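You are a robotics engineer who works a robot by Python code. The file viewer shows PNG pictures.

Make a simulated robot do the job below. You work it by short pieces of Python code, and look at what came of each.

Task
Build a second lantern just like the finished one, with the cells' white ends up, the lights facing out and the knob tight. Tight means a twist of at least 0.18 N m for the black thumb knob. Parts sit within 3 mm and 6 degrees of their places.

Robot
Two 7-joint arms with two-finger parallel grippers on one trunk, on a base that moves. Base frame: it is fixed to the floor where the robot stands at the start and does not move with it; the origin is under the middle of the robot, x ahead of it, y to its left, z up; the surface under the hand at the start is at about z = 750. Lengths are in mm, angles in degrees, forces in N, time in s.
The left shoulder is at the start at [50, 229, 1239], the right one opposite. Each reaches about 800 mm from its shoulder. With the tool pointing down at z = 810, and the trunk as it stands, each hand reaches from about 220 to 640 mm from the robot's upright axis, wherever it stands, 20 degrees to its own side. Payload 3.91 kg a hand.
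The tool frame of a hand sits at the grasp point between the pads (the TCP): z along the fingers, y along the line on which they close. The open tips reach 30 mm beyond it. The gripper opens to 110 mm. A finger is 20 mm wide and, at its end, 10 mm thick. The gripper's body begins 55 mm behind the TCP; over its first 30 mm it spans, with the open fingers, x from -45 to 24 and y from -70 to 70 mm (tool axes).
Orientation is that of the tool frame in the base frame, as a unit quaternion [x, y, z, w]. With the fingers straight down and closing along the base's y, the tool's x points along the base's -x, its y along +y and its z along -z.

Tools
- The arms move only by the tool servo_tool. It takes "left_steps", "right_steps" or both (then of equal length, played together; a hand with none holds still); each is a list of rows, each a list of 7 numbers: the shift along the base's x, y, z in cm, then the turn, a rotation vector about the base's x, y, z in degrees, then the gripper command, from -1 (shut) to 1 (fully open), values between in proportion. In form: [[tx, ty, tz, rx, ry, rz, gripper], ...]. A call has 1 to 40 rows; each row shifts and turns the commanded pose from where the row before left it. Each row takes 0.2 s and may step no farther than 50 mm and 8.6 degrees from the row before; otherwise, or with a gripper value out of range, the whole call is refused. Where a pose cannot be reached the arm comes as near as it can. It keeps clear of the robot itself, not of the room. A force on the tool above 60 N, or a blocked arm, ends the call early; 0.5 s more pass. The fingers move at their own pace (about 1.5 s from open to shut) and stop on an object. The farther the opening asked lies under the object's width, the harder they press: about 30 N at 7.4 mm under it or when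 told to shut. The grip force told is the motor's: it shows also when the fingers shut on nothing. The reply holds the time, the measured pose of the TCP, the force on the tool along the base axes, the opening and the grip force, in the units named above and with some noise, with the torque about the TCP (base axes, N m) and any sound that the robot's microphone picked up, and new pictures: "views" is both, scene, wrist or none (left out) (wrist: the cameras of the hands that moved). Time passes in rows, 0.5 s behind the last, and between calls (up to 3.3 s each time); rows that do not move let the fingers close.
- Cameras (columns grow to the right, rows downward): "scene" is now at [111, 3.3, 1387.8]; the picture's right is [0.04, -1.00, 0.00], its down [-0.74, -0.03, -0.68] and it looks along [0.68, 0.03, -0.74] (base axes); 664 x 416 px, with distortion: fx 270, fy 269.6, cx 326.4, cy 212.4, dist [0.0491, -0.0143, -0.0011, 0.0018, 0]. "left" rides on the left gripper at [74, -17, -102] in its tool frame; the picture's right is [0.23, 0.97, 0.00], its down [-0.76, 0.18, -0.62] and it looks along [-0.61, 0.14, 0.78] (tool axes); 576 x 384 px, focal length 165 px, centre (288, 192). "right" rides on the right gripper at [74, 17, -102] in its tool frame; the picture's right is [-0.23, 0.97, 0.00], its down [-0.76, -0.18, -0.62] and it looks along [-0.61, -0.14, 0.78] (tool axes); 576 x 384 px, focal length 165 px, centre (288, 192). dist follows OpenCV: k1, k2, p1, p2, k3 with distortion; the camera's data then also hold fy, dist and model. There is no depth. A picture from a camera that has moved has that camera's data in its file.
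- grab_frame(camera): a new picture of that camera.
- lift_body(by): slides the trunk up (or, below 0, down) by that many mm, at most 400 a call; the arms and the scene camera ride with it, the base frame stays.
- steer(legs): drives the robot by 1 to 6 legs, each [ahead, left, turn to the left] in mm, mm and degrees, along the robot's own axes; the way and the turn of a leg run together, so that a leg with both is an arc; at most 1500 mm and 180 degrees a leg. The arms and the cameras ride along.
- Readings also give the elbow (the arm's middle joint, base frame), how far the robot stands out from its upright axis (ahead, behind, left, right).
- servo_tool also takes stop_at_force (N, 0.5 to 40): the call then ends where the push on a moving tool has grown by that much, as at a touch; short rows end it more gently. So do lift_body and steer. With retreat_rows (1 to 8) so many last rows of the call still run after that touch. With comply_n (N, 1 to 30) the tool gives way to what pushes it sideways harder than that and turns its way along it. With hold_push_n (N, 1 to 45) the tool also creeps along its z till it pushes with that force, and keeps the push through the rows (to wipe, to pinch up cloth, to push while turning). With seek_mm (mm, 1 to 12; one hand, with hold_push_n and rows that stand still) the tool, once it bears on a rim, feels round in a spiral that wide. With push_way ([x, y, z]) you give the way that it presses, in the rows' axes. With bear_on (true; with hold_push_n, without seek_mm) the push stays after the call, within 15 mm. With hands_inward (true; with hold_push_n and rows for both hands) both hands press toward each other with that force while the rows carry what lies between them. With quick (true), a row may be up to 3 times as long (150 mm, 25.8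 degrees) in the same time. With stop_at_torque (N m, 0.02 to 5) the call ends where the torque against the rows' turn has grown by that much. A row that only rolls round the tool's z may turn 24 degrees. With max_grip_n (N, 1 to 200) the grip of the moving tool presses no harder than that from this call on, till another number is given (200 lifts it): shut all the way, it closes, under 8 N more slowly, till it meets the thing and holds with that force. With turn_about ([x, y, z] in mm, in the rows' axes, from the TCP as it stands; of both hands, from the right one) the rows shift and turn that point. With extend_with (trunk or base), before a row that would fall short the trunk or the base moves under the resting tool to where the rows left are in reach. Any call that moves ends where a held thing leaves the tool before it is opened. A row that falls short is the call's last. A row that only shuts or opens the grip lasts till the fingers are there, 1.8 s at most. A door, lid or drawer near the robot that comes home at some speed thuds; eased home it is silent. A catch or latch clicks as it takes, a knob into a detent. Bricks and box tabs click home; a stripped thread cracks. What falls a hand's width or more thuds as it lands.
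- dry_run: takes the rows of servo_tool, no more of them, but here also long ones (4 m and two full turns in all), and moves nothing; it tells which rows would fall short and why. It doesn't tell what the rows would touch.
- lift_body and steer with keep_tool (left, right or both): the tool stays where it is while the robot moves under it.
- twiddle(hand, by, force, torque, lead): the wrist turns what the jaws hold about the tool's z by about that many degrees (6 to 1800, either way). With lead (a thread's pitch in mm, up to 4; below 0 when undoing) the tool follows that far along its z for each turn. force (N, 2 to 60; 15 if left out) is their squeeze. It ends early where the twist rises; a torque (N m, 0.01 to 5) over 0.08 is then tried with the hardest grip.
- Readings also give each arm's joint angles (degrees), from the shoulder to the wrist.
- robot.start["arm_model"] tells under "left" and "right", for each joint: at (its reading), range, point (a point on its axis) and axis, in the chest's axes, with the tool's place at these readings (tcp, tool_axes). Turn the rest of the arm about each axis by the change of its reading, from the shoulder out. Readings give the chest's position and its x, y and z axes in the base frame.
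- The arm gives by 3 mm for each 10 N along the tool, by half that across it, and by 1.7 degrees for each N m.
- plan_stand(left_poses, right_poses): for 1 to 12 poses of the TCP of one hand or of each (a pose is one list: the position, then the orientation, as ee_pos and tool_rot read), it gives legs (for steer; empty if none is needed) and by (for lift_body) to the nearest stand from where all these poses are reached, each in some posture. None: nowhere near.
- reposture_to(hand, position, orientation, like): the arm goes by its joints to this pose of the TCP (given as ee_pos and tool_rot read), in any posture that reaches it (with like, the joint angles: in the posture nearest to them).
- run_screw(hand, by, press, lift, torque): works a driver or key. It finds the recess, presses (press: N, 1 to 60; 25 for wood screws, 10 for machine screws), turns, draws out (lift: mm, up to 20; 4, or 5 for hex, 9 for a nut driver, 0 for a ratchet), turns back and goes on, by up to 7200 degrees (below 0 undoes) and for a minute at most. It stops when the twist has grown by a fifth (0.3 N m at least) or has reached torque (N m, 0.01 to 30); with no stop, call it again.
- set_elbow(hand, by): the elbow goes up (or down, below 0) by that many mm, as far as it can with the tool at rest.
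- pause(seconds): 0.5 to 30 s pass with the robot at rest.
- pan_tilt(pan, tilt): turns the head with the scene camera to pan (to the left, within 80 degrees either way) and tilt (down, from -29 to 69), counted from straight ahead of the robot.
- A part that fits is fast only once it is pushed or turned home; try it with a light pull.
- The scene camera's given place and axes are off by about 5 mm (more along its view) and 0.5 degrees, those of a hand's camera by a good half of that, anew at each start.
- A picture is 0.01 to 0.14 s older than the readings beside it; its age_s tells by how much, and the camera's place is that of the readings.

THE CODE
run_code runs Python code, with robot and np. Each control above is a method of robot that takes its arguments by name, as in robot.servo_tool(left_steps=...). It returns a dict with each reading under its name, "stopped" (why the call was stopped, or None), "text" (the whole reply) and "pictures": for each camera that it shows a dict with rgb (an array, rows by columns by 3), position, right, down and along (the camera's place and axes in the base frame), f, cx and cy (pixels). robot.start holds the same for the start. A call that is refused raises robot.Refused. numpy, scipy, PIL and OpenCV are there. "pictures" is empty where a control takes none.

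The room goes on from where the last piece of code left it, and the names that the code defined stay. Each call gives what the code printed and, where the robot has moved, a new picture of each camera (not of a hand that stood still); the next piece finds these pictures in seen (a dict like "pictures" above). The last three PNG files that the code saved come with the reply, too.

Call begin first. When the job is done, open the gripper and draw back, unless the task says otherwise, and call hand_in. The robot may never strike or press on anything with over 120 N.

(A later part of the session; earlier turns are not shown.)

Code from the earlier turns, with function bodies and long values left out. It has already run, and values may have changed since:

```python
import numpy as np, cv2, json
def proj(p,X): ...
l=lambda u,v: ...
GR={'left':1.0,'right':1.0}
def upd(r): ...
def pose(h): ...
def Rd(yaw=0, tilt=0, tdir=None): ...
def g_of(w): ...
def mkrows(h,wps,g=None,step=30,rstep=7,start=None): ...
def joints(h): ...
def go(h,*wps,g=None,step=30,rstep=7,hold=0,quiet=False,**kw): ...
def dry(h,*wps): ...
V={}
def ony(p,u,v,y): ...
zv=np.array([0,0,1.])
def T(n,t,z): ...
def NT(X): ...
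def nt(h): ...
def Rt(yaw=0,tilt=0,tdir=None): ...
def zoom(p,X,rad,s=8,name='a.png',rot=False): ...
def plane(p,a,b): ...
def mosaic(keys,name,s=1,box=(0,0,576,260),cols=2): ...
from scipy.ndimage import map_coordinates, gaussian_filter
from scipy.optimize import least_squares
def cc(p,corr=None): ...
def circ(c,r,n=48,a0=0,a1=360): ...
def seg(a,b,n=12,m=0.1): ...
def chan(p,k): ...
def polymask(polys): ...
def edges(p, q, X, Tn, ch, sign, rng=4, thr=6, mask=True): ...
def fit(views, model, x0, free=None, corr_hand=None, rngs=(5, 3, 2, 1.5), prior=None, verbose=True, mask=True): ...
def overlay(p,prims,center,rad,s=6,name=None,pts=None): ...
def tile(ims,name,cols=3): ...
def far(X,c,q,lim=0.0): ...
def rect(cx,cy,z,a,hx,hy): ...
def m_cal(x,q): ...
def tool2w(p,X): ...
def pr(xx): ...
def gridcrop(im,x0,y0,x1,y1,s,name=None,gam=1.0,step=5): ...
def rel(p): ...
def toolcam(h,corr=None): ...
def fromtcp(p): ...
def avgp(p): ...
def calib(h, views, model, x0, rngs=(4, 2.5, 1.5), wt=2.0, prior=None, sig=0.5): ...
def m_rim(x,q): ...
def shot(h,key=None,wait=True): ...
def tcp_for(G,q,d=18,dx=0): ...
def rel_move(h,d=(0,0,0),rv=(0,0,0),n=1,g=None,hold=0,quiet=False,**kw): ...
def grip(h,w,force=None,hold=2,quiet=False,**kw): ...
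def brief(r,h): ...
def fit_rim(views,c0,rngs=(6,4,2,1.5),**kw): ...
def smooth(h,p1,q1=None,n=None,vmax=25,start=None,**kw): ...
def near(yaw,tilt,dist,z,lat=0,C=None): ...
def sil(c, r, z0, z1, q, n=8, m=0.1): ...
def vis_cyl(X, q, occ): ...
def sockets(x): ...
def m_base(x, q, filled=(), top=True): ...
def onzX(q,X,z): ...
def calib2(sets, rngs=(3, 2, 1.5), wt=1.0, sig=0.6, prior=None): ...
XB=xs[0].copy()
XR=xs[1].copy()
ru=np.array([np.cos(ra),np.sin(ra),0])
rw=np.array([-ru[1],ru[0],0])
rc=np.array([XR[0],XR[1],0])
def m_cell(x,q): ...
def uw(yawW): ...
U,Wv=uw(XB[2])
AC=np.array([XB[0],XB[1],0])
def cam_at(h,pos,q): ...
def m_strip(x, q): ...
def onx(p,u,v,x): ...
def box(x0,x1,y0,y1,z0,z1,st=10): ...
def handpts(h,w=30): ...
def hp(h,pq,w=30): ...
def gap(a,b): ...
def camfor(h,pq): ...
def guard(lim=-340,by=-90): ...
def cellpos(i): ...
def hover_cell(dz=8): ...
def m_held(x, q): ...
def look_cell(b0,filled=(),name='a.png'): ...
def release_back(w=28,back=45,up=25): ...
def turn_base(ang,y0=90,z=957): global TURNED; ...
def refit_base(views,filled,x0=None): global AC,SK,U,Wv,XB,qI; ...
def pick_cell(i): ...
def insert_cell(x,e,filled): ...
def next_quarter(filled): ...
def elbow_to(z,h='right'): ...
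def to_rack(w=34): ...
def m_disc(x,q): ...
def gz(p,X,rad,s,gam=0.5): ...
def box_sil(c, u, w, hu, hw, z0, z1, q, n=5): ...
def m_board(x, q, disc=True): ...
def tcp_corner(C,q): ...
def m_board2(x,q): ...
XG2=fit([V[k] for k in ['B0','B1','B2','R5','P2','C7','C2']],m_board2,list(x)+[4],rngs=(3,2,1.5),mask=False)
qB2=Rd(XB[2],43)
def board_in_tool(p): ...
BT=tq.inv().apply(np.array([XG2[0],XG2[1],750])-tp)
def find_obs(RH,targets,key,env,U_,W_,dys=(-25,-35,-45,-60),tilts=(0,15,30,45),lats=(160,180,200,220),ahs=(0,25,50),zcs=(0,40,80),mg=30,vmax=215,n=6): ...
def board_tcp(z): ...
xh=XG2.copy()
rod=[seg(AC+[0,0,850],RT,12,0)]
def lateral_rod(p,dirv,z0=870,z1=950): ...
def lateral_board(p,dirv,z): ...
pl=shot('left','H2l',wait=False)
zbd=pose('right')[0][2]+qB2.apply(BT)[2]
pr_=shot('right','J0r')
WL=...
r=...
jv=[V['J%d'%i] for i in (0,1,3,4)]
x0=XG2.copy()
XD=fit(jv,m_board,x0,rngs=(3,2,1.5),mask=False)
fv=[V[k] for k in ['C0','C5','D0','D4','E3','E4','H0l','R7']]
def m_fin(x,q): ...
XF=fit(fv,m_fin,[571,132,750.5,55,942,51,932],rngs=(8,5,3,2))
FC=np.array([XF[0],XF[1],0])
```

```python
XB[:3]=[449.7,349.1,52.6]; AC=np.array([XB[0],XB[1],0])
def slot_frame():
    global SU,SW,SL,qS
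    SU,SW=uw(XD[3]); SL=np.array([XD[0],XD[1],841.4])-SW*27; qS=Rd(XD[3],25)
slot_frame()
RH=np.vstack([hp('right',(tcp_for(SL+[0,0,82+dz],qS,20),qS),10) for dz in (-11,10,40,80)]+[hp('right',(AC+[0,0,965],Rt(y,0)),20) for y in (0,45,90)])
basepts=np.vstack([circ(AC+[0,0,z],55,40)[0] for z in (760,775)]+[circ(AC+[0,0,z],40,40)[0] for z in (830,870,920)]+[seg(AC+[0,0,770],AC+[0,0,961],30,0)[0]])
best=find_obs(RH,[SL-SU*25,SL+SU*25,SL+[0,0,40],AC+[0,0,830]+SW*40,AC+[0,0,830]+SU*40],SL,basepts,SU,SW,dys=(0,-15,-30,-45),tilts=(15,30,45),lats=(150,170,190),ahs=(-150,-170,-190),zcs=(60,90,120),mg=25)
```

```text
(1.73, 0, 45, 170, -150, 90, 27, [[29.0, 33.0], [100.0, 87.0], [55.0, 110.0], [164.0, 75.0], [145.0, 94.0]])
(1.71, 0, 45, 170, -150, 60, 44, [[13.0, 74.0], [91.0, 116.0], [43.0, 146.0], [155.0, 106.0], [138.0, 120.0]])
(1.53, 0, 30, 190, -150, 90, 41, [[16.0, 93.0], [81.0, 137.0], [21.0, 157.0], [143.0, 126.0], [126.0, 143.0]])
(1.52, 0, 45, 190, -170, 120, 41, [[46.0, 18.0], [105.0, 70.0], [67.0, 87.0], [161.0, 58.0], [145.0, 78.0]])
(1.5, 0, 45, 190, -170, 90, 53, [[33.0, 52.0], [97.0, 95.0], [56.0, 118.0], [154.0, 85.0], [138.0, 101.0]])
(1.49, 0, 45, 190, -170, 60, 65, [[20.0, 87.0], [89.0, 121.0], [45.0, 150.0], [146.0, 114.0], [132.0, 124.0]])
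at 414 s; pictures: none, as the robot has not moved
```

```python
OB3=cam_at('left',SL+SW*180-SU*160+[0,0,85],Rd(XD[3],45)); print(NT(OB3[0]))
WL=[(T(545,310,930),Rt(-80,35)),(T(530,360,930),Rt(-30,45)),OB3]
dry('left',*WL)
r=go('left',*WL,g=-0.8); nt('left')
pl=shot('left','O3'); overlay(pl,m_board(XD,cc(pl)),SL,70,6,'b.png')
qK=Rd(XR[3]-90,25)
def strippos(i): return rc+ru*27.6+rw*(78-52*i)+[0,0,848]
Gs=strippos(0)-[0,0,10]
W=[(T(430,-150,925),Rt(-60,25)),(T(490,-190,930),Rt(-90,25)),(tcp_for(Gs,qK,20)+[0,0,60],qK),(tcp_for(Gs,qK,20),qK)]
dry('right',*W)
fin=np.vstack([circ(FC+[0,0,z],rr,48)[0] for z,rr in ((770,55),(820,45),(870,45),(900,45),(924,51),(934,51),(965,16))])
print('gap to finished lantern',[round(gap(hp('right',w,16),fin)) for w in W])
```

```text
[535.2 362.1 906.4]
every row is in reach
left t 417.3 NT [534.7 361.5 907.1] z [0.698, 0.091, -0.71] yawT -11.1 F [0.0, -0.5, -0.1] M [0.01, 0.01, -0.02] w 10.7 gf 0.0 elb [ 207.1  613.8 1053.5] 
left NT tcp [534.7 361.5 907.1] elbow [ 207.1  613.8 1053.5] J [10.0, 54.6, -41.6, 125.9, 12.7, -58.2, 50.8]
every row is in reach
gap to finished lantern [77, 32, 13, 1]
at 418 s; pictures: scene, left, b.png
```

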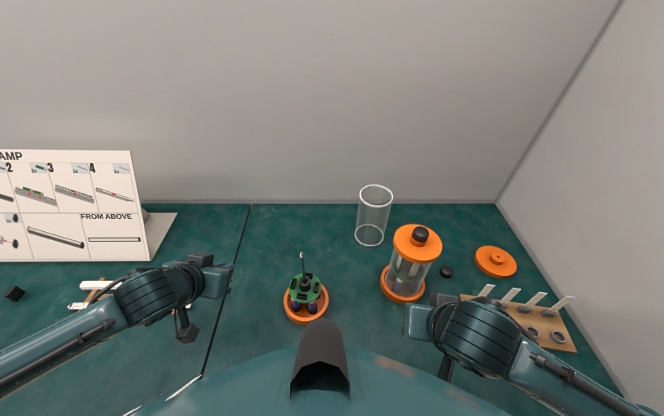

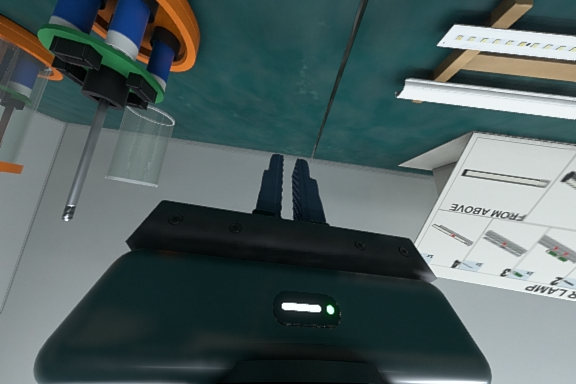

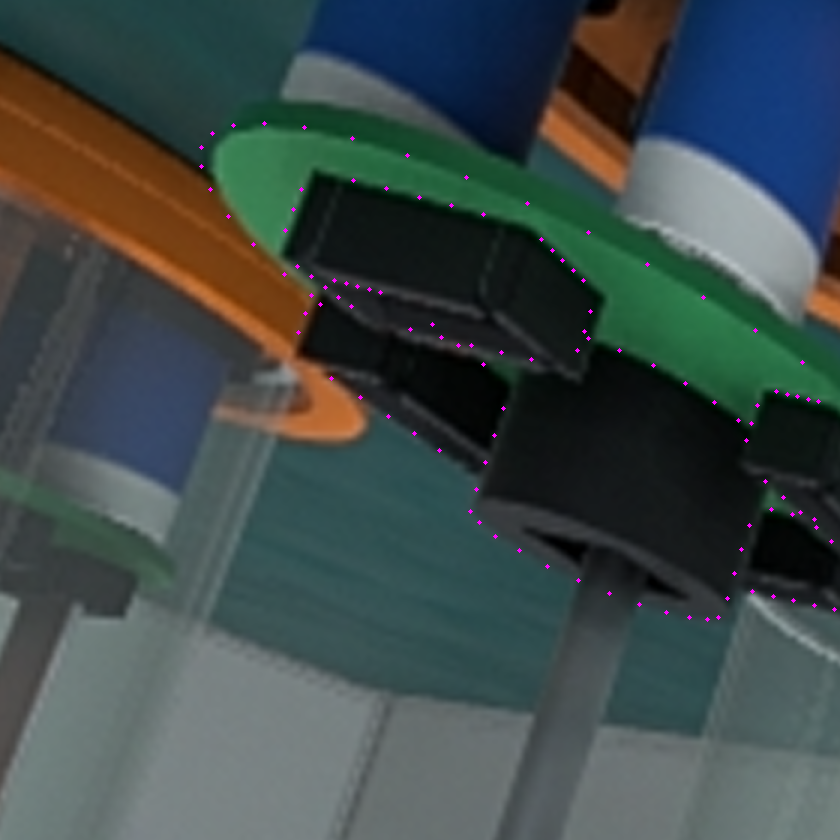

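```python
def strip_pts(i): return np.vstack([seg(strippos(i)+rw*s_,strippos(i)+rw*s_-[0,0,90],19,0)[0] for s_ in (-9,0,9)])
for i in range(4):
    for yaw in (-90,90):
        row=[]
        for tilt in (0,5,10,15,20,25):
            q=Rd(XR[3]+yaw,tilt); G_=strippos(i)-[0,0,10]; H_=np.vstack([hp('right',(tcp_for(G_,q,20)+[0,0,dz],q),16) for dz in (0,30)])
            row.append((tilt,round(gap(H_,fin)),round(NT(H_)[:,1].min()+435)))
        print(i,yaw,row)
```

```text
0 -90 [(0, 24, 147), (5, 12, 156), (10, 3, 164), (15, 3, 171), (20, 1, 178), (25, 0, 186)]
0 90 [(0, 78, 102), (5, 88, 89), (10, 94, 77), (15, 102, 66), (20, 109, 56), (25, 117, 47)]
1 -90 [(0, 74, 96), (5, 64, 105), (10, 53, 113), (15, 42, 120), (20, 29, 127), (25, 17, 135)]
1 90 [(0, 130, 51), (5, 139, 38), (10, 146, 26), (15, 154, 15), (20, 161, 5), (25, 169, -4)]
2 -90 [(0, 125, 45), (5, 115, 54), (10, 104, 61), (15, 92, 68), (20, 79, 76), (25, 69, 83)]
2 90 [(0, 182, -1), (5, 191, -14), (10, 198, -26), (15, 206, -37), (20, 213, -47), (25, 221, -56)]
3 -90 [(0, 177, -7), (5, 167, 2), (10, 156, 10), (15, 143, 17), (20, 131, 25), (25, 121, 32)]
3 90 [(0, 234, -52), (5, 243, -65), (10, 250, -77), (15, 258, -88), (20, 265, -98), (25, 272, -107)]
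at 418 s; pictures: none, as the robot has not moved
```

```python
def strip_pose(i,tilt):
    q=Rd(XR[3]-90,tilt); return tcp_for(strippos(i)-[0,0,10],q,20),q
tp_,qK=strip_pose(0,-5)
W=[(T(430,-150,925),Rt(-50,15)),(T(470,-225,915),Rt(-85,0)),(tp_+[0,0,45],qK),(tp_+[0,0,28],qK),(tp_,qK)]
print('gap to finished lantern',[round(gap(hp('right',w,16),fin)) for w in W])
dry('right',*W)
for w in W[:4]:
    r=go('right',w,g=g_of(18),step=25,hold=1); assert not r['stopped']; guard(-345,-40)
p=shot('right','M0')
def strip_edges(top,u,w,L=92,hw=8.7,ht=1.2):
    out=[]
    for s1 in (1,-1):
        for s2 in (1,-1): out.append(seg(top+w*hw*s1+u*ht*s2,top+w*hw*s1+u*ht*s2-[0,0,L],12,0))
    return out
overlay(p,strip_edges(strippos(0),ru,rw,78)+[tool2w(p,[[10,0,30],[-10,0,30]])],strippos(0)-[0,0,20],45,10,'a.png');
```

```text
gap to finished lantern [80, 87, 72, 57, 37]
every row is in reach
right t 419.6 NT [ 429.4 -150.8  925. ] z [0.221, -0.137, -0.966] yawT -50.5 F [0.4, 0.7, 0.2] M [0.03, 0.02, -0.03] w 17.8 gf 0.1 elb [ 183.5 -300.2 1014.2] 
right t 421.2 NT [ 469.6 -226.6  913.8] z [0.001, 0.004, -1.0] yawT -84.9 F [-0.4, 0.3, -0.6] M [0.01, -0.01, -0.03] w 17.8 gf 0.1 elb [ 196.6 -336.2 1056.5] 
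right t 422.3 NT [ 534.8 -228.2  903.6] z [-0.019, 0.079, -0.997] yawT -99.4 F [0.9, -0.2, 0.2] M [-0.02, -0.03, -0.02] w 17.8 gf 0.0 elb [ 246.4 -305.9 1035. ] 
right t 422.9 NT [ 534.1 -230.8  886.2] z [-0.011, 0.083, -0.997] yawT -99.3 F [0.2, -0.7, 0.2] M [0.02, 0.0, -0.03] w 17.8 gf 0.1 elb [ 240.6 -303.7 1028.9]
at 423 s; pictures: scene, right, a.png
```

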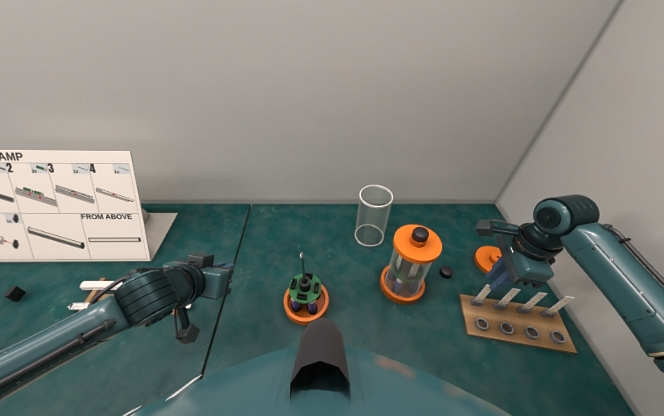

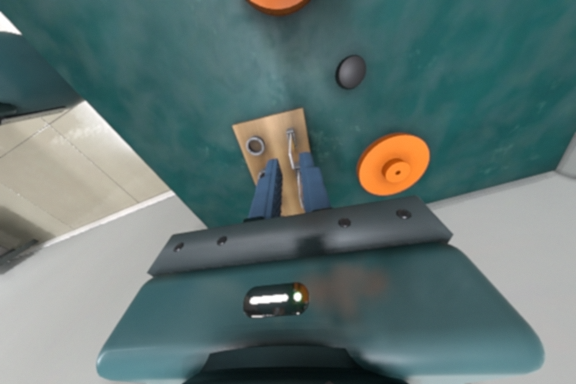

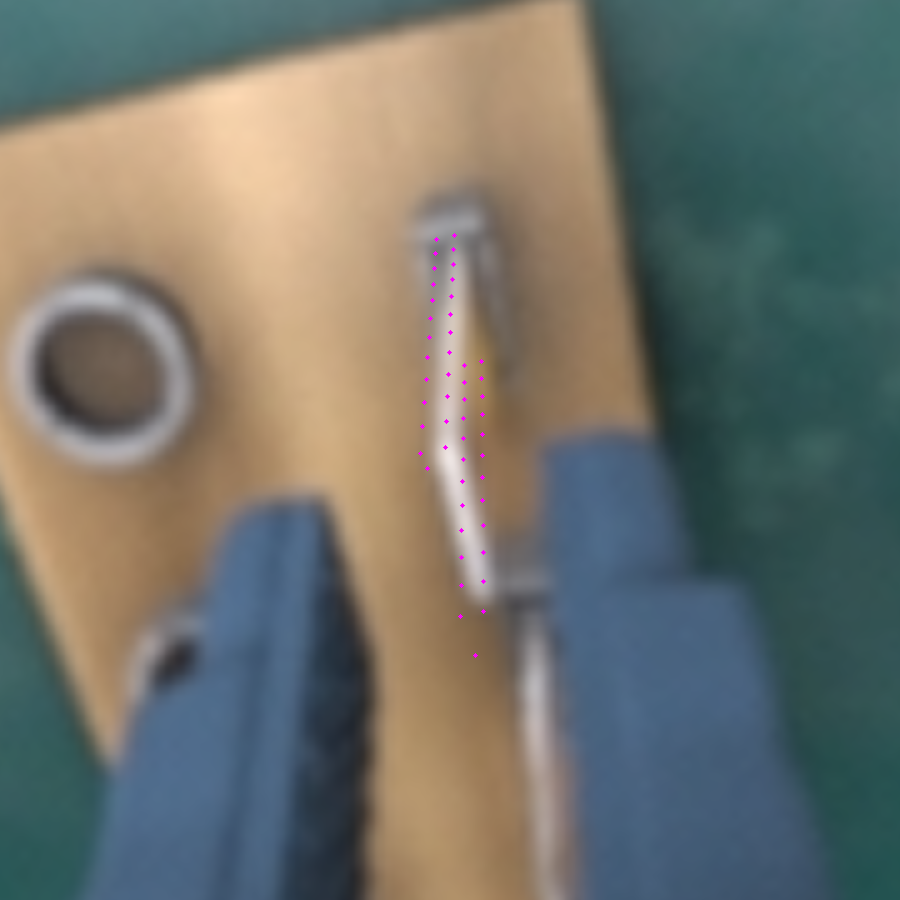

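```python
def strippos(i): return rc+ru*28.4+rw*(78.3-52*i)+[0,0,848]
def take_strip(i,tilt):
    tp_,qK=strip_pose(i,tilt)
    r=go('right',(tp_,qK),step=6,stop_at_force=3,hold=1); assert not r['stopped']
    p=shot('right','M1'); im1=overlay(p,strip_edges(strippos(i),ru,rw,78,ht=1),strippos(i)-[0,0,30],35,10)
    r=grip('right',0,force=200,hold=2); assert 0.5<r['right_grip_width']<5
    p=shot('right','M2',wait=False)
    r=rel_move('right',(0,0,20),n=10,stop_at_force=6); assert not r['stopped']
    r=rel_move('right',(0,0,18),n=2,hold=1)
    p=shot('right','M3'); 
    im2=overlay(p,strip_edges(strippos(i)+[0,0,38],ru,rw,92,ht=1),strippos(i)+[0,0,8],35,10)
    tile([im1,im2],'a.png',2)
    return qK.inv().apply(strippos(i)-[0,0,92]-tp_)
SBT=take_strip(0,-5); print(SBT)
```

```text
right t 425.0 NT [ 534.4 -231.   857.8] z [-0.011, 0.091, -0.996] yawT -99.9 F [0.1, -0.4, -0.3] M [0.02, 0.0, 0.0] w 17.8 gf 0.0 elb [ 239.1 -298.1 1022.2] 
right t 426.4 NT [ 534.4 -230.9  857.8] z [-0.011, 0.091, -0.996] yawT -99.9 F [-1.2, 0.7, -0.3] M [-0.02, -0.02, -0.01] w 1.0 gf 29.8 elb [ 234.2 -299.4 1023.1] 
right t 428.8 NT [ 535.1 -229.8  877.2] z [-0.011, 0.091, -0.996] yawT -99.9 F [-0.6, 0.4, -0.4] M [0.0, 0.01, 0.03] w 1.0 gf 30.2 elb [ 238.4 -299.5 1025. ] 
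right t 429.6 NT [ 535.3 -231.9  894.9] z [-0.011, 0.091, -0.996] yawT -99.9 F [0.3, 0.3, -0.1] M [-0.01, -0.01, 0.0] w 1.0 gf 30.3 elb [ 242.8 -305.7 1034.7] 
[ -7.15   0.   101.69]
at 430 s; pictures: scene, right, a.png
```

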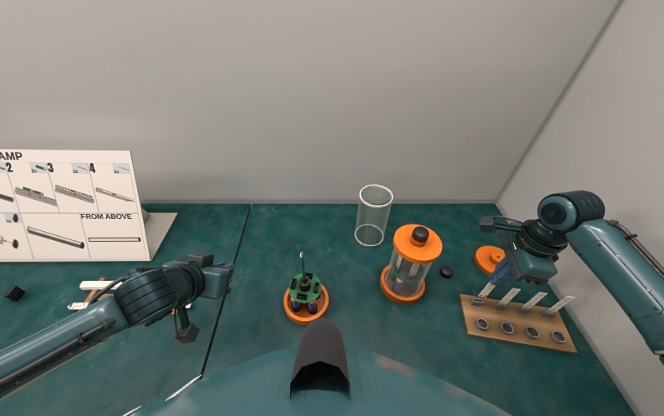

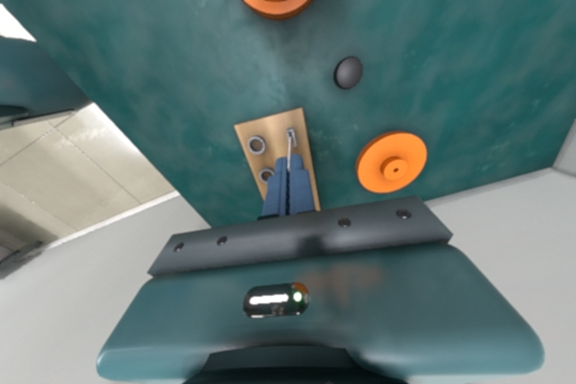

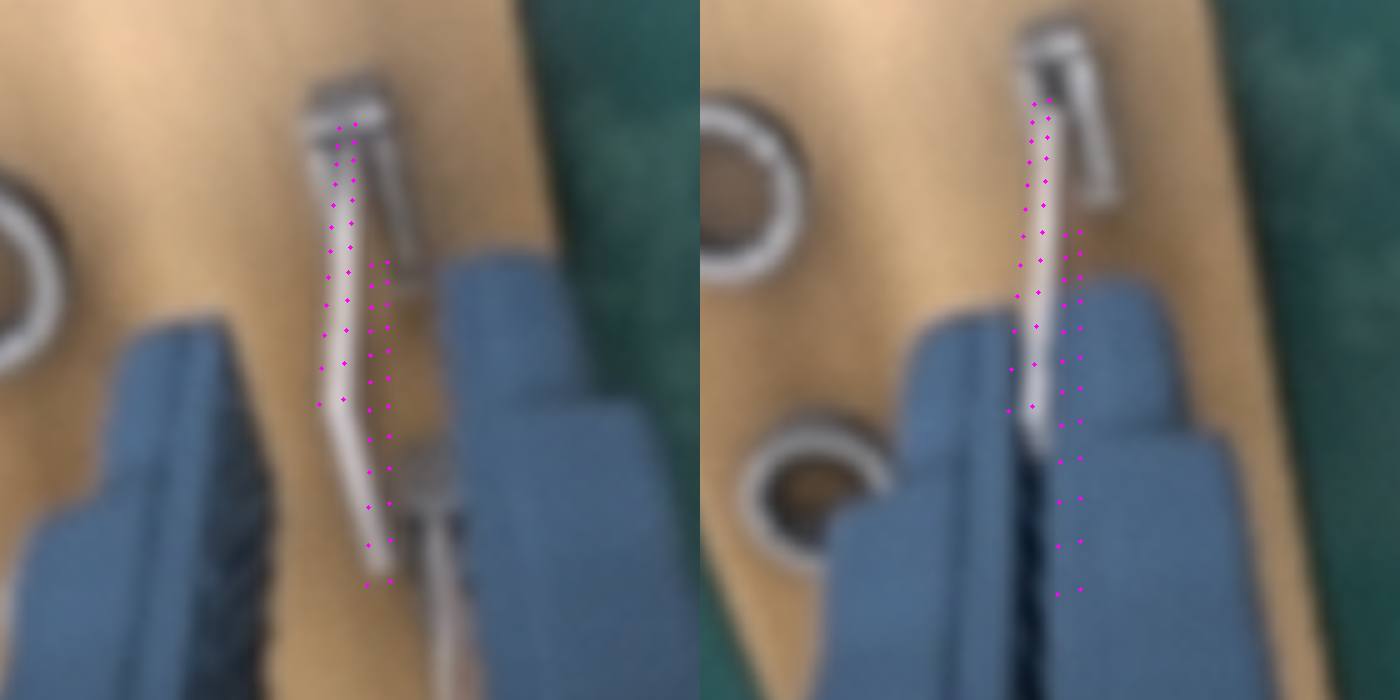

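```python
def strip_tcp(zb,tilt,off=0):
    q=Rd(XD[3],tilt); return np.array([SL[0],SL[1],zb])+off-q.apply(SBT),q
def hover_strip(tilt):
    W=[(T(470,-225,900),Rt(-85,max(tilt,0))),(T(430,-150,915),Rt(-50,max(tilt,8))),(T(420,0,940),Rt(-20,max(tilt,5))),strip_tcp(865,tilt,-SU*70-SW*15),strip_tcp(862,tilt)]
    for w in W[:2]:
        r=go('right',w,step=25,quiet=True); assert not r['stopped']; guard(-345,-40)
    r=go('right',*W[2:],step=25,quiet=True); assert not r['stopped']
    return go('right',strip_tcp(849.5,tilt),step=6,hold=1)
r=hover_strip(-5); nt('right')
pr_=shot('right','N0r'); pl=shot('left','N0l',wait=False)
def slot_outline(c=None,hl=11.1,ht=4.5):
    c=SL if c is None else c
    k=[c+SU*hl+SW*ht,c-SU*hl+SW*ht,c-SU*hl-SW*ht,c+SU*hl-SW*ht]; return [seg(k[i],k[(i+1)%4],8,0)[0] for i in range(4)]
top=SL+[0,0,8+92]
tile([overlay(p,slot_outline()+strip_edges(top,SW,SU,92,ht=1),SL+[0,0,12],r_,s_) for p,r_,s_ in zip((pl,pr_),(50,25),(8,16))],'a.png',2)
```

```text
right t 438.1 NT [531.4 161.3 950.1] z [-0.086, -0.008, -0.996] yawT -11.0 F [0.0, 1.3, -0.5] M [0.01, 0.0, 0.01] w 1.0 gf 30.0 elb [ 444.5 -123.8 1118.3] 
right NT tcp [531.4 161.3 950.1] elbow [ 444.5 -123.8 1118.3] J [66.3, 10.3, -78.2, 87.4, 71.2, -96.0, 85.0]
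at 439 s; pictures: scene, right, a.png
```

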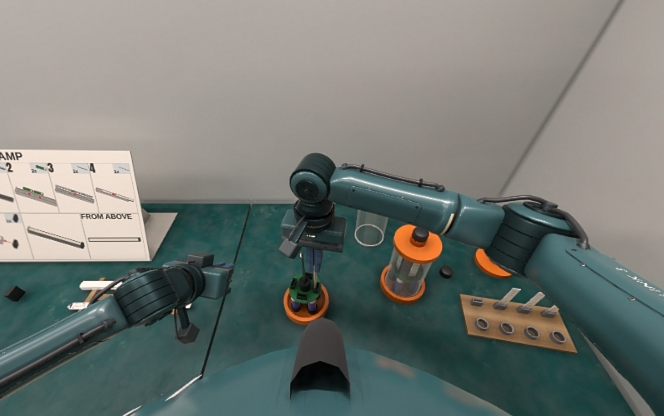

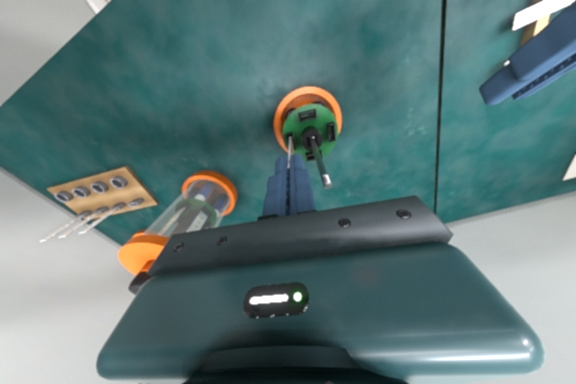

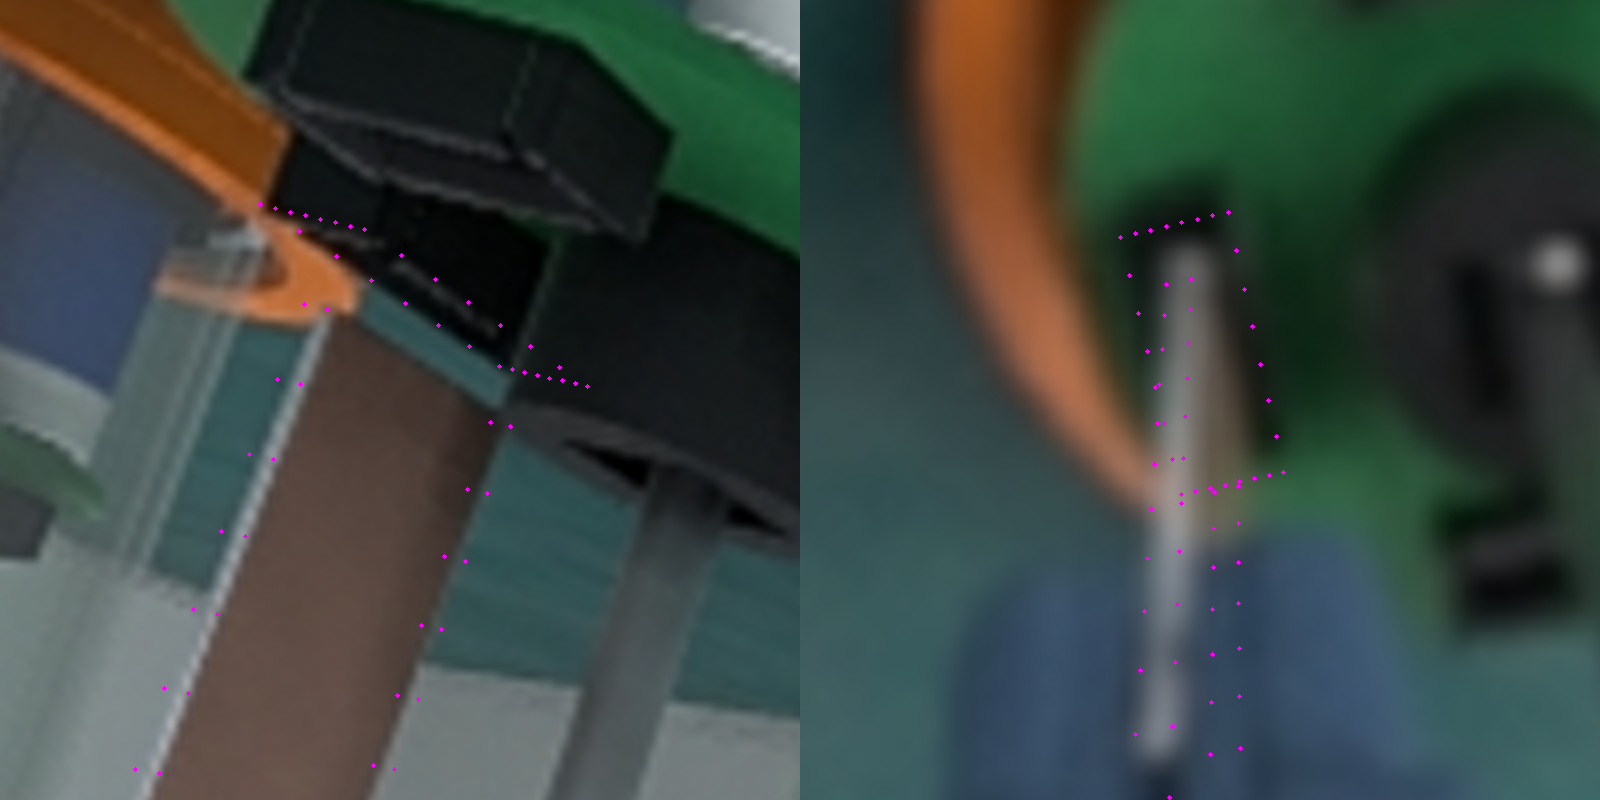

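```python
def shift_view(p,model,sig=1.5,rngs=(4,2.5,1.5)):
    def mm(x,q): return [(m[0]+x[:3],)+m[1:] for m in model(q)]
    d=fit([p],mm,[0,0,0],rngs=rngs,prior=lambda x:x/sig*0.5,verbose=False,mask=False); q=dict(p); q['position']=p['position']-d; return q,d
def ridge(p,X,Tn,ch='B',rng=3):
    q=cc(p); uv=proj(q,X); t=proj(q,X+Tn*0.5)-uv; t/=np.linalg.norm(t,axis=1)[:,None]; nrm=np.stack([t[:,1],-t[:,0]],1)
    s=np.arange(-rng,rng+.01,0.05); pts=uv[:,None]+nrm[:,None]*s[None,:,None]
    prof=map_coordinates(chan(p,ch),[pts[...,1],pts[...,0]],order=3); i=prof.argmax(1)
    return uv+nrm*s[i][:,None],nrm
def look_strip(dz,others=(),name='a.png',use_left=True):
    pr_=shot('right'); pl=shot('left',wait=False)
    occ=[(SL+SU*k,3,SL[2]+dz-2,1000) for k in (-7,-3,0,3,7)]+[(AC,4,850,965)]+[(AC+uw(XD[3]+90*j)[0]*27+uw(XD[3]+90*j)[1]*k,3,840,925) for j in others for k in (-7,-3,0,3,7)]
    def bm(q): return [m[:5]+((m[5] if len(m)>5 else True)&vis_cyl(m[0],q,occ),) for m in m_board(XD,q)]
    (ql,d1),(qr,d2)=shift_view(pl,bm),shift_view(pr_,bm)
    def ms(x,q):
        b=SL+SU*x[0]+SW*x[1]+[0,0,x[2]]; ax=zv+SU*x[4]/100+SW*x[5]/100; hw=x[3]
        return [seg(b-SU*hw-SW*0.9,b-SU*hw-SW*0.9+ax*40,14,0.05)+('R',0,6),seg(b+SU*hw+SW*0.9,b+SU*hw+SW*0.9+ax*55,18,0.05)+('Y',0,5),seg(b-SU*hw+SW*0.9,b+SU*hw+SW*0.9,10,0.15)+('RG',0,4)]
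    x=np.array([0,0,dz,8,0,0.])
    def line(x): b=SL+SU*(x[0]-x[3])+SW*x[1]+[0,0,x[2]]; ax=zv+SU*x[4]/100+SW*x[5]/100; return seg(b+ax*8,b+ax*68,14,0)
    for it in range(2):
        e,n_=ridge(qr,*line(x),rng=3 if it==0 else 1.5); cq=cc(qr)
        pri=lambda x:np.r_[((proj(cq,line(x)[0])-e)*n_).sum(1),(x[3]-8)*2,x[4:]/4,x[0]/6,(x[2]-dz)/6]
        if use_left: x=fit([ql],ms,x,rngs=(4,2.5) if it==0 else (2,1.5),prior=pri,mask=False,verbose=it==1)
        else: x=least_squares(lambda x:pri(x),x).x
    print('shifts',d1,d2,'strip bottom: along %.2f radial(in) %.2f z %.2f hw %.2f lean %.2f %.2f'%tuple(x))
    b=SL+SU*x[0]+SW*x[1]+[0,0,x[2]]; ax=zv+SU*x[4]/100+SW*x[5]/100
    pr2=[seg(b+SU*x[3]*s1+SW*0.9*s2,b+SU*x[3]*s1+SW*0.9*s2+ax*66,10,0)[0] for s1 in (1,-1) for s2 in (1,-1)]
    tile([overlay(p,slot_outline()+pr2,SL+[0,0,12],r_,s_) for p,r_,s_ in zip((ql,qr),(50,25),(8,16))],name,2)
    return x
xs_=look_strip(8)
```

```text
n/med: [(38, 0.06)]
shifts [0.1  0.41 0.06] [-1.33 -0.31 -0.71] strip bottom: along -1.60 radial(in) 1.51 z 8.07 hw 7.82 lean -0.83 -0.28
at 439 s; pictures: scene, a.png
```

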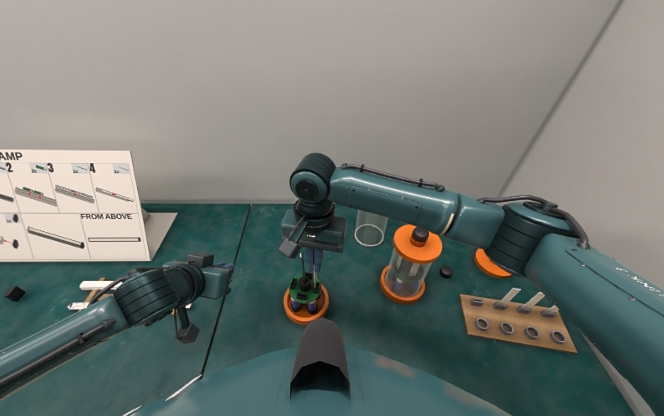

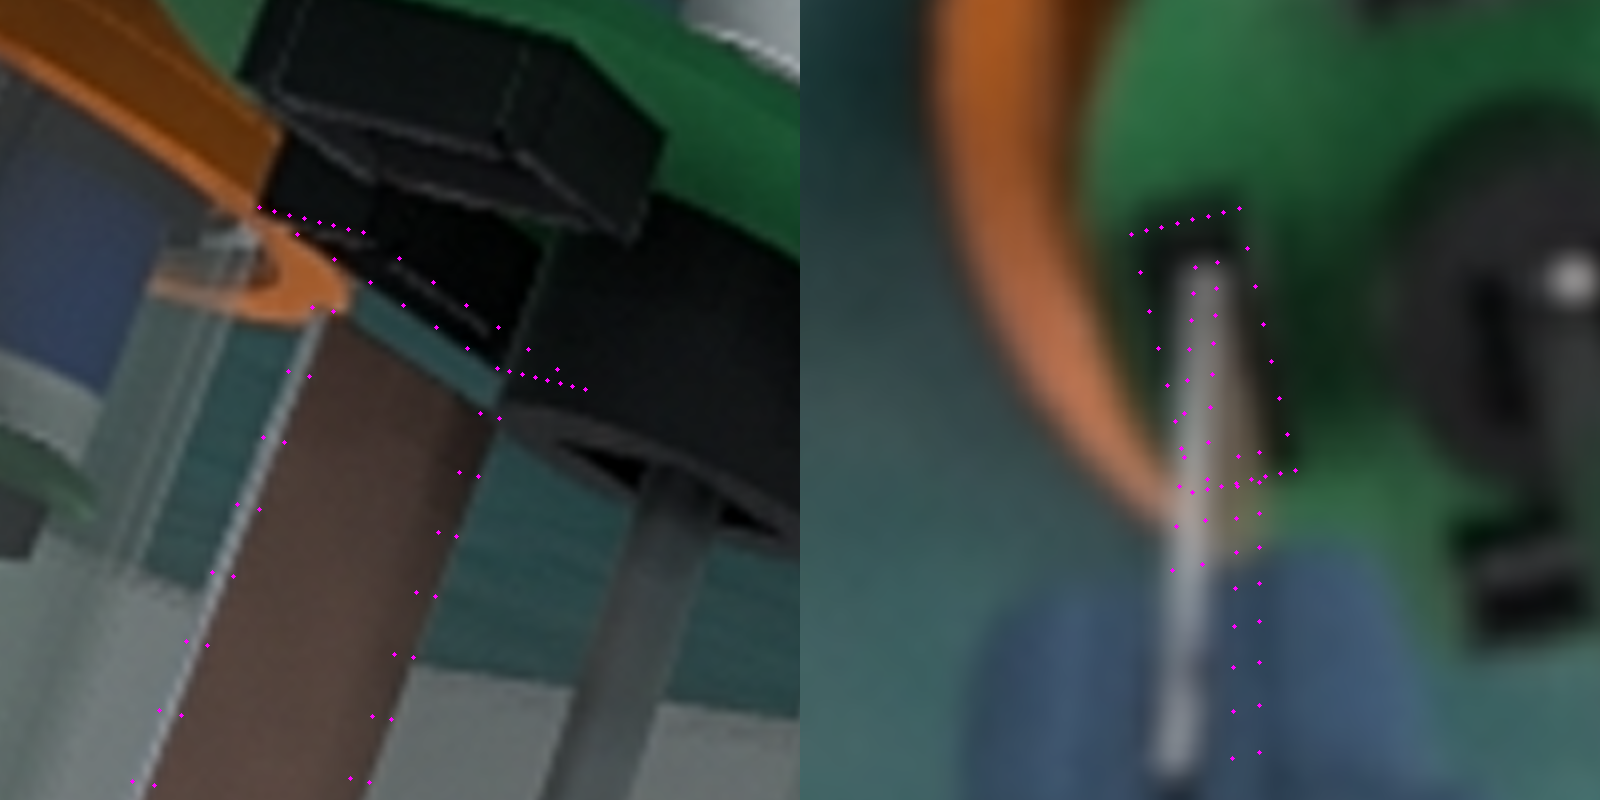

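```python
r=rel_move('right',-SU*xs_[0]-SW*xs_[1]*0.9+[0,0,4-xs_[2]],n=3,hold=1)
xs_=look_strip(4)
```

```text
right t 440.0 NT [535.1 159.2 945.8] z [-0.085, -0.01, -0.996] yawT -11.0 F [0.2, -0.2, 0.2] M [-0.01, 0.04, 0.02] w 1.0 gf 30.0 elb [ 445.4 -124.  1114.3] 
n/med: [(39, 0.06)]
shifts [ 0.24  0.33 -0.03] [-0.73  0.58 -1.  ] strip bottom: along 1.08 radial(in) -0.55 z 4.69 hw 7.79 lean -0.56 -0.40
at 441 s; pictures: scene, right, a.png
```

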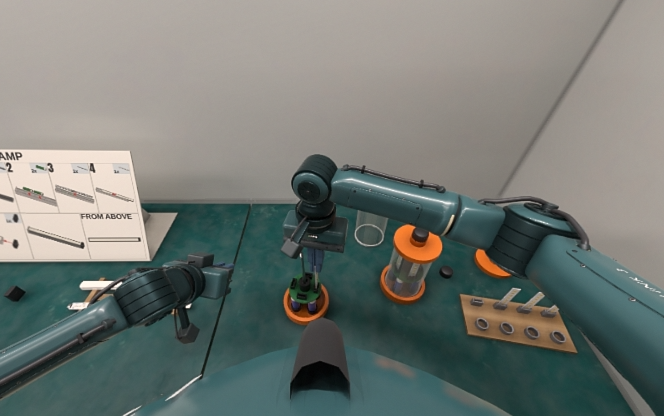

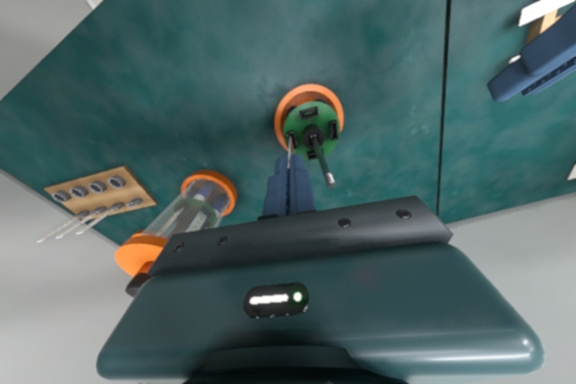

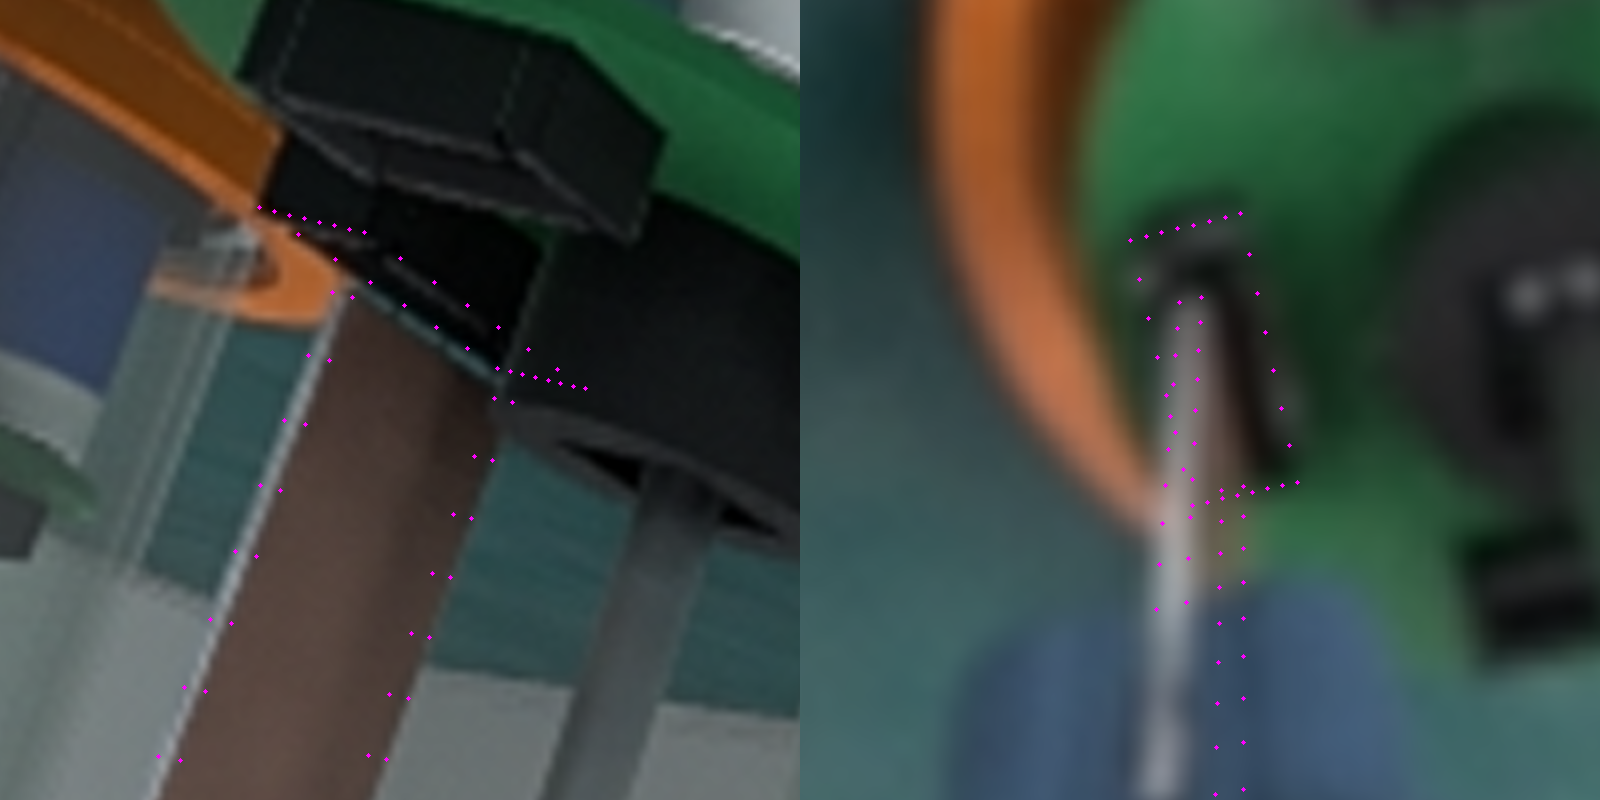

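```python
def push_strip(x,f=4):
    z0=pose('right')[0][2]
    d=-SU*x[0]*0.75-SW*x[1]*0.8
    rows=[[float(d[0]/10),float(d[1]/10),0,0,0,0,GR['right']]]+[[0,0,-0.1,0,0,0,GR['right']]]*int(x[2]+16)
    r=upd(robot.servo_tool(right_steps=rows,stop_at_force=f)); brief(r,'right')
    r=upd(robot.pause(seconds=0.5)); brief(r,'right'); dep=-(x[2]+pose('right')[0][2]-z0); print('depth in slot',dep)
    pr_=shot('right',wait=False); pl=shot('left',wait=False)
    tile([overlay(p,slot_outline(),SL+[0,0,12],r_,s_) for p,r_,s_ in zip((pl,pr_),(50,25),(8,16))],'b.png',2); return dep
dep=push_strip(xs_)
```

```text
right t 445.0 NT [532.9 160.9 932.2] z [-0.085, -0.01, -0.996] yawT -11.0 F [0.1, 0.2, 1.1] M [-0.04, -0.03, -0.01] w 1.0 gf 30.0 elb [ 441.  -123.9 1112.9] STOP stopped in row 20 (right hand): the force on the tool changed by as much as was asked; the commanded pose now lies on the row's line, as far along as the tool got
right t 445.5 NT [532.8 160.8 932.2] z [-0.085, -0.01, -0.996] yawT -11.0 F [-0.2, 0.2, 1.4] M [-0.01, 0.04, 0.0] w 1.0 gf 29.9 elb [ 441.  -123.9 1112.9] 
depth in slot 9.012585870899557
at 446 s; pictures: scene, right, b.png
```

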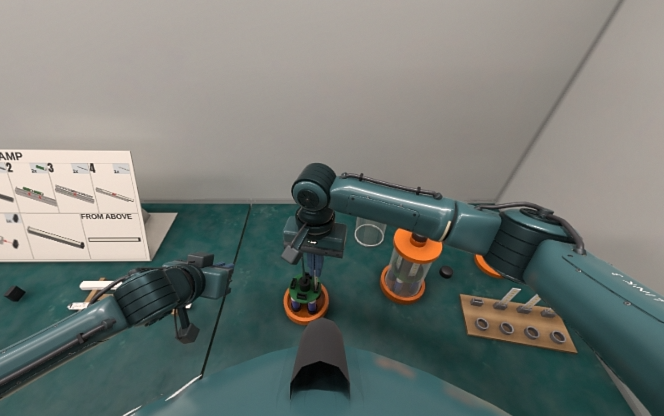

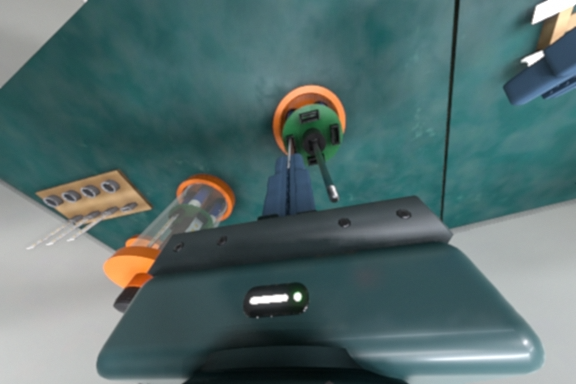

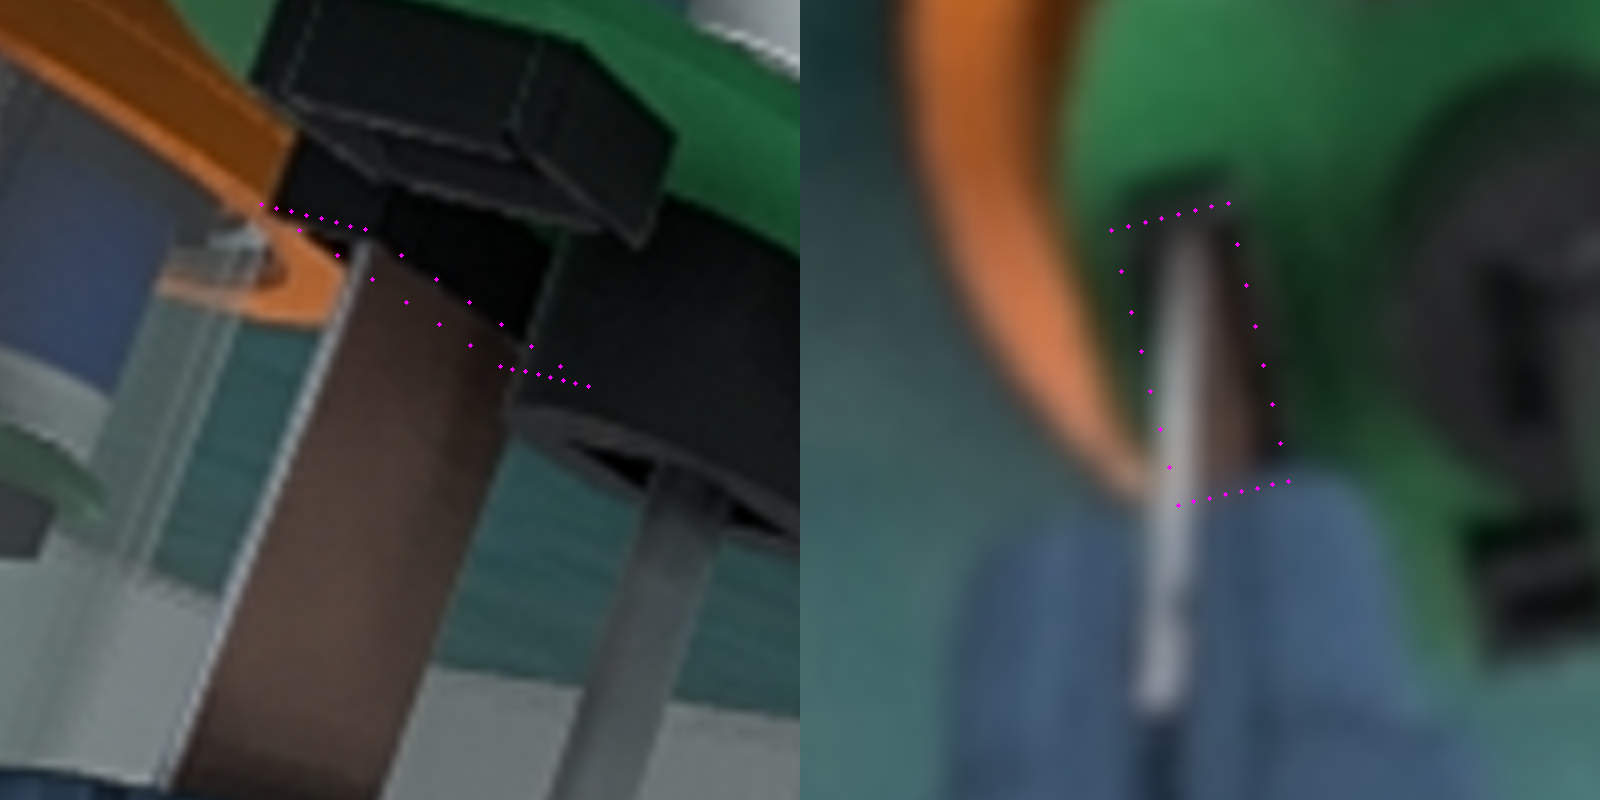

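```python
r=rel_move('right',(0,0,-6),n=10,stop_at_force=9)
r=upd(robot.pause(seconds=0.5)); brief(r,'right')
r=grip('right',9,hold=2)
r=rel_move('right',(0,0,30),n=6,stop_at_force=3); assert not r['stopped']
r=rel_move('right',(0,0,45),n=3)
pr_=shot('right','Q0r'); pl=shot('left','Q0l',wait=False)
tile([overlay(p,slot_outline()+strip_edges(SL+[0,0,81],SW,SU,81,7.8,0.9),SL+[0,0,40],r_,s_) for p,r_,s_ in zip((pl,pr_),(100,40),(4,10))],'a.png',2)
```

```text
right t 448.1 NT [533.2 161.4 932. ] z [-0.085, -0.01, -0.996] yawT -11.0 F [-0.2, 0.0, 1.3] M [-0.01, 0.03, -0.01] w 1.0 gf 30.4 elb [ 439.7 -121.7 1107.6] STOP stopped in row 10 (right hand): the force on the tool changed by as much as was asked; the commanded pose now lies on the row's line, as far along as the tool got
right t 448.6 NT [533.2 161.4 932. ] z [-0.085, -0.01, -0.996] yawT -11.0 F [-1.0, -0.7, 1.4] M [0.0, 0.0, 0.04] w 1.0 gf 30.0 elb [ 439.7 -121.7 1107.6] 
right t 449.5 NT [533.1 160.9 931.7] z [-0.085, -0.01, -0.996] yawT -11.0 F [0.1, 0.2, 0.3] M [0.03, 0.03, 0.0] w 8.7 gf 0.1 elb [ 439.7 -121.7 1107.6] 
right t 451.1 NT [533.9 162.2 961.2] z [-0.083, -0.009, -0.996] yawT -11.1 F [-0.5, -0.4, -0.1] M [-0.02, 0.04, 0.0] w 8.7 gf 0.1 elb [ 446.6 -124.5 1122.3] 
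right t 452.0 NT [ 532.8  161.  1006. ] z [-0.083, -0.009, -0.996] yawT -11.1 F [-0.5, -0.5, -0.5] M [0.0, 0.02, 0.01] w 8.7 gf 0.1 elb [ 450.9 -120.8 1140. ]
at 453 s; pictures: scene, right, a.png
```

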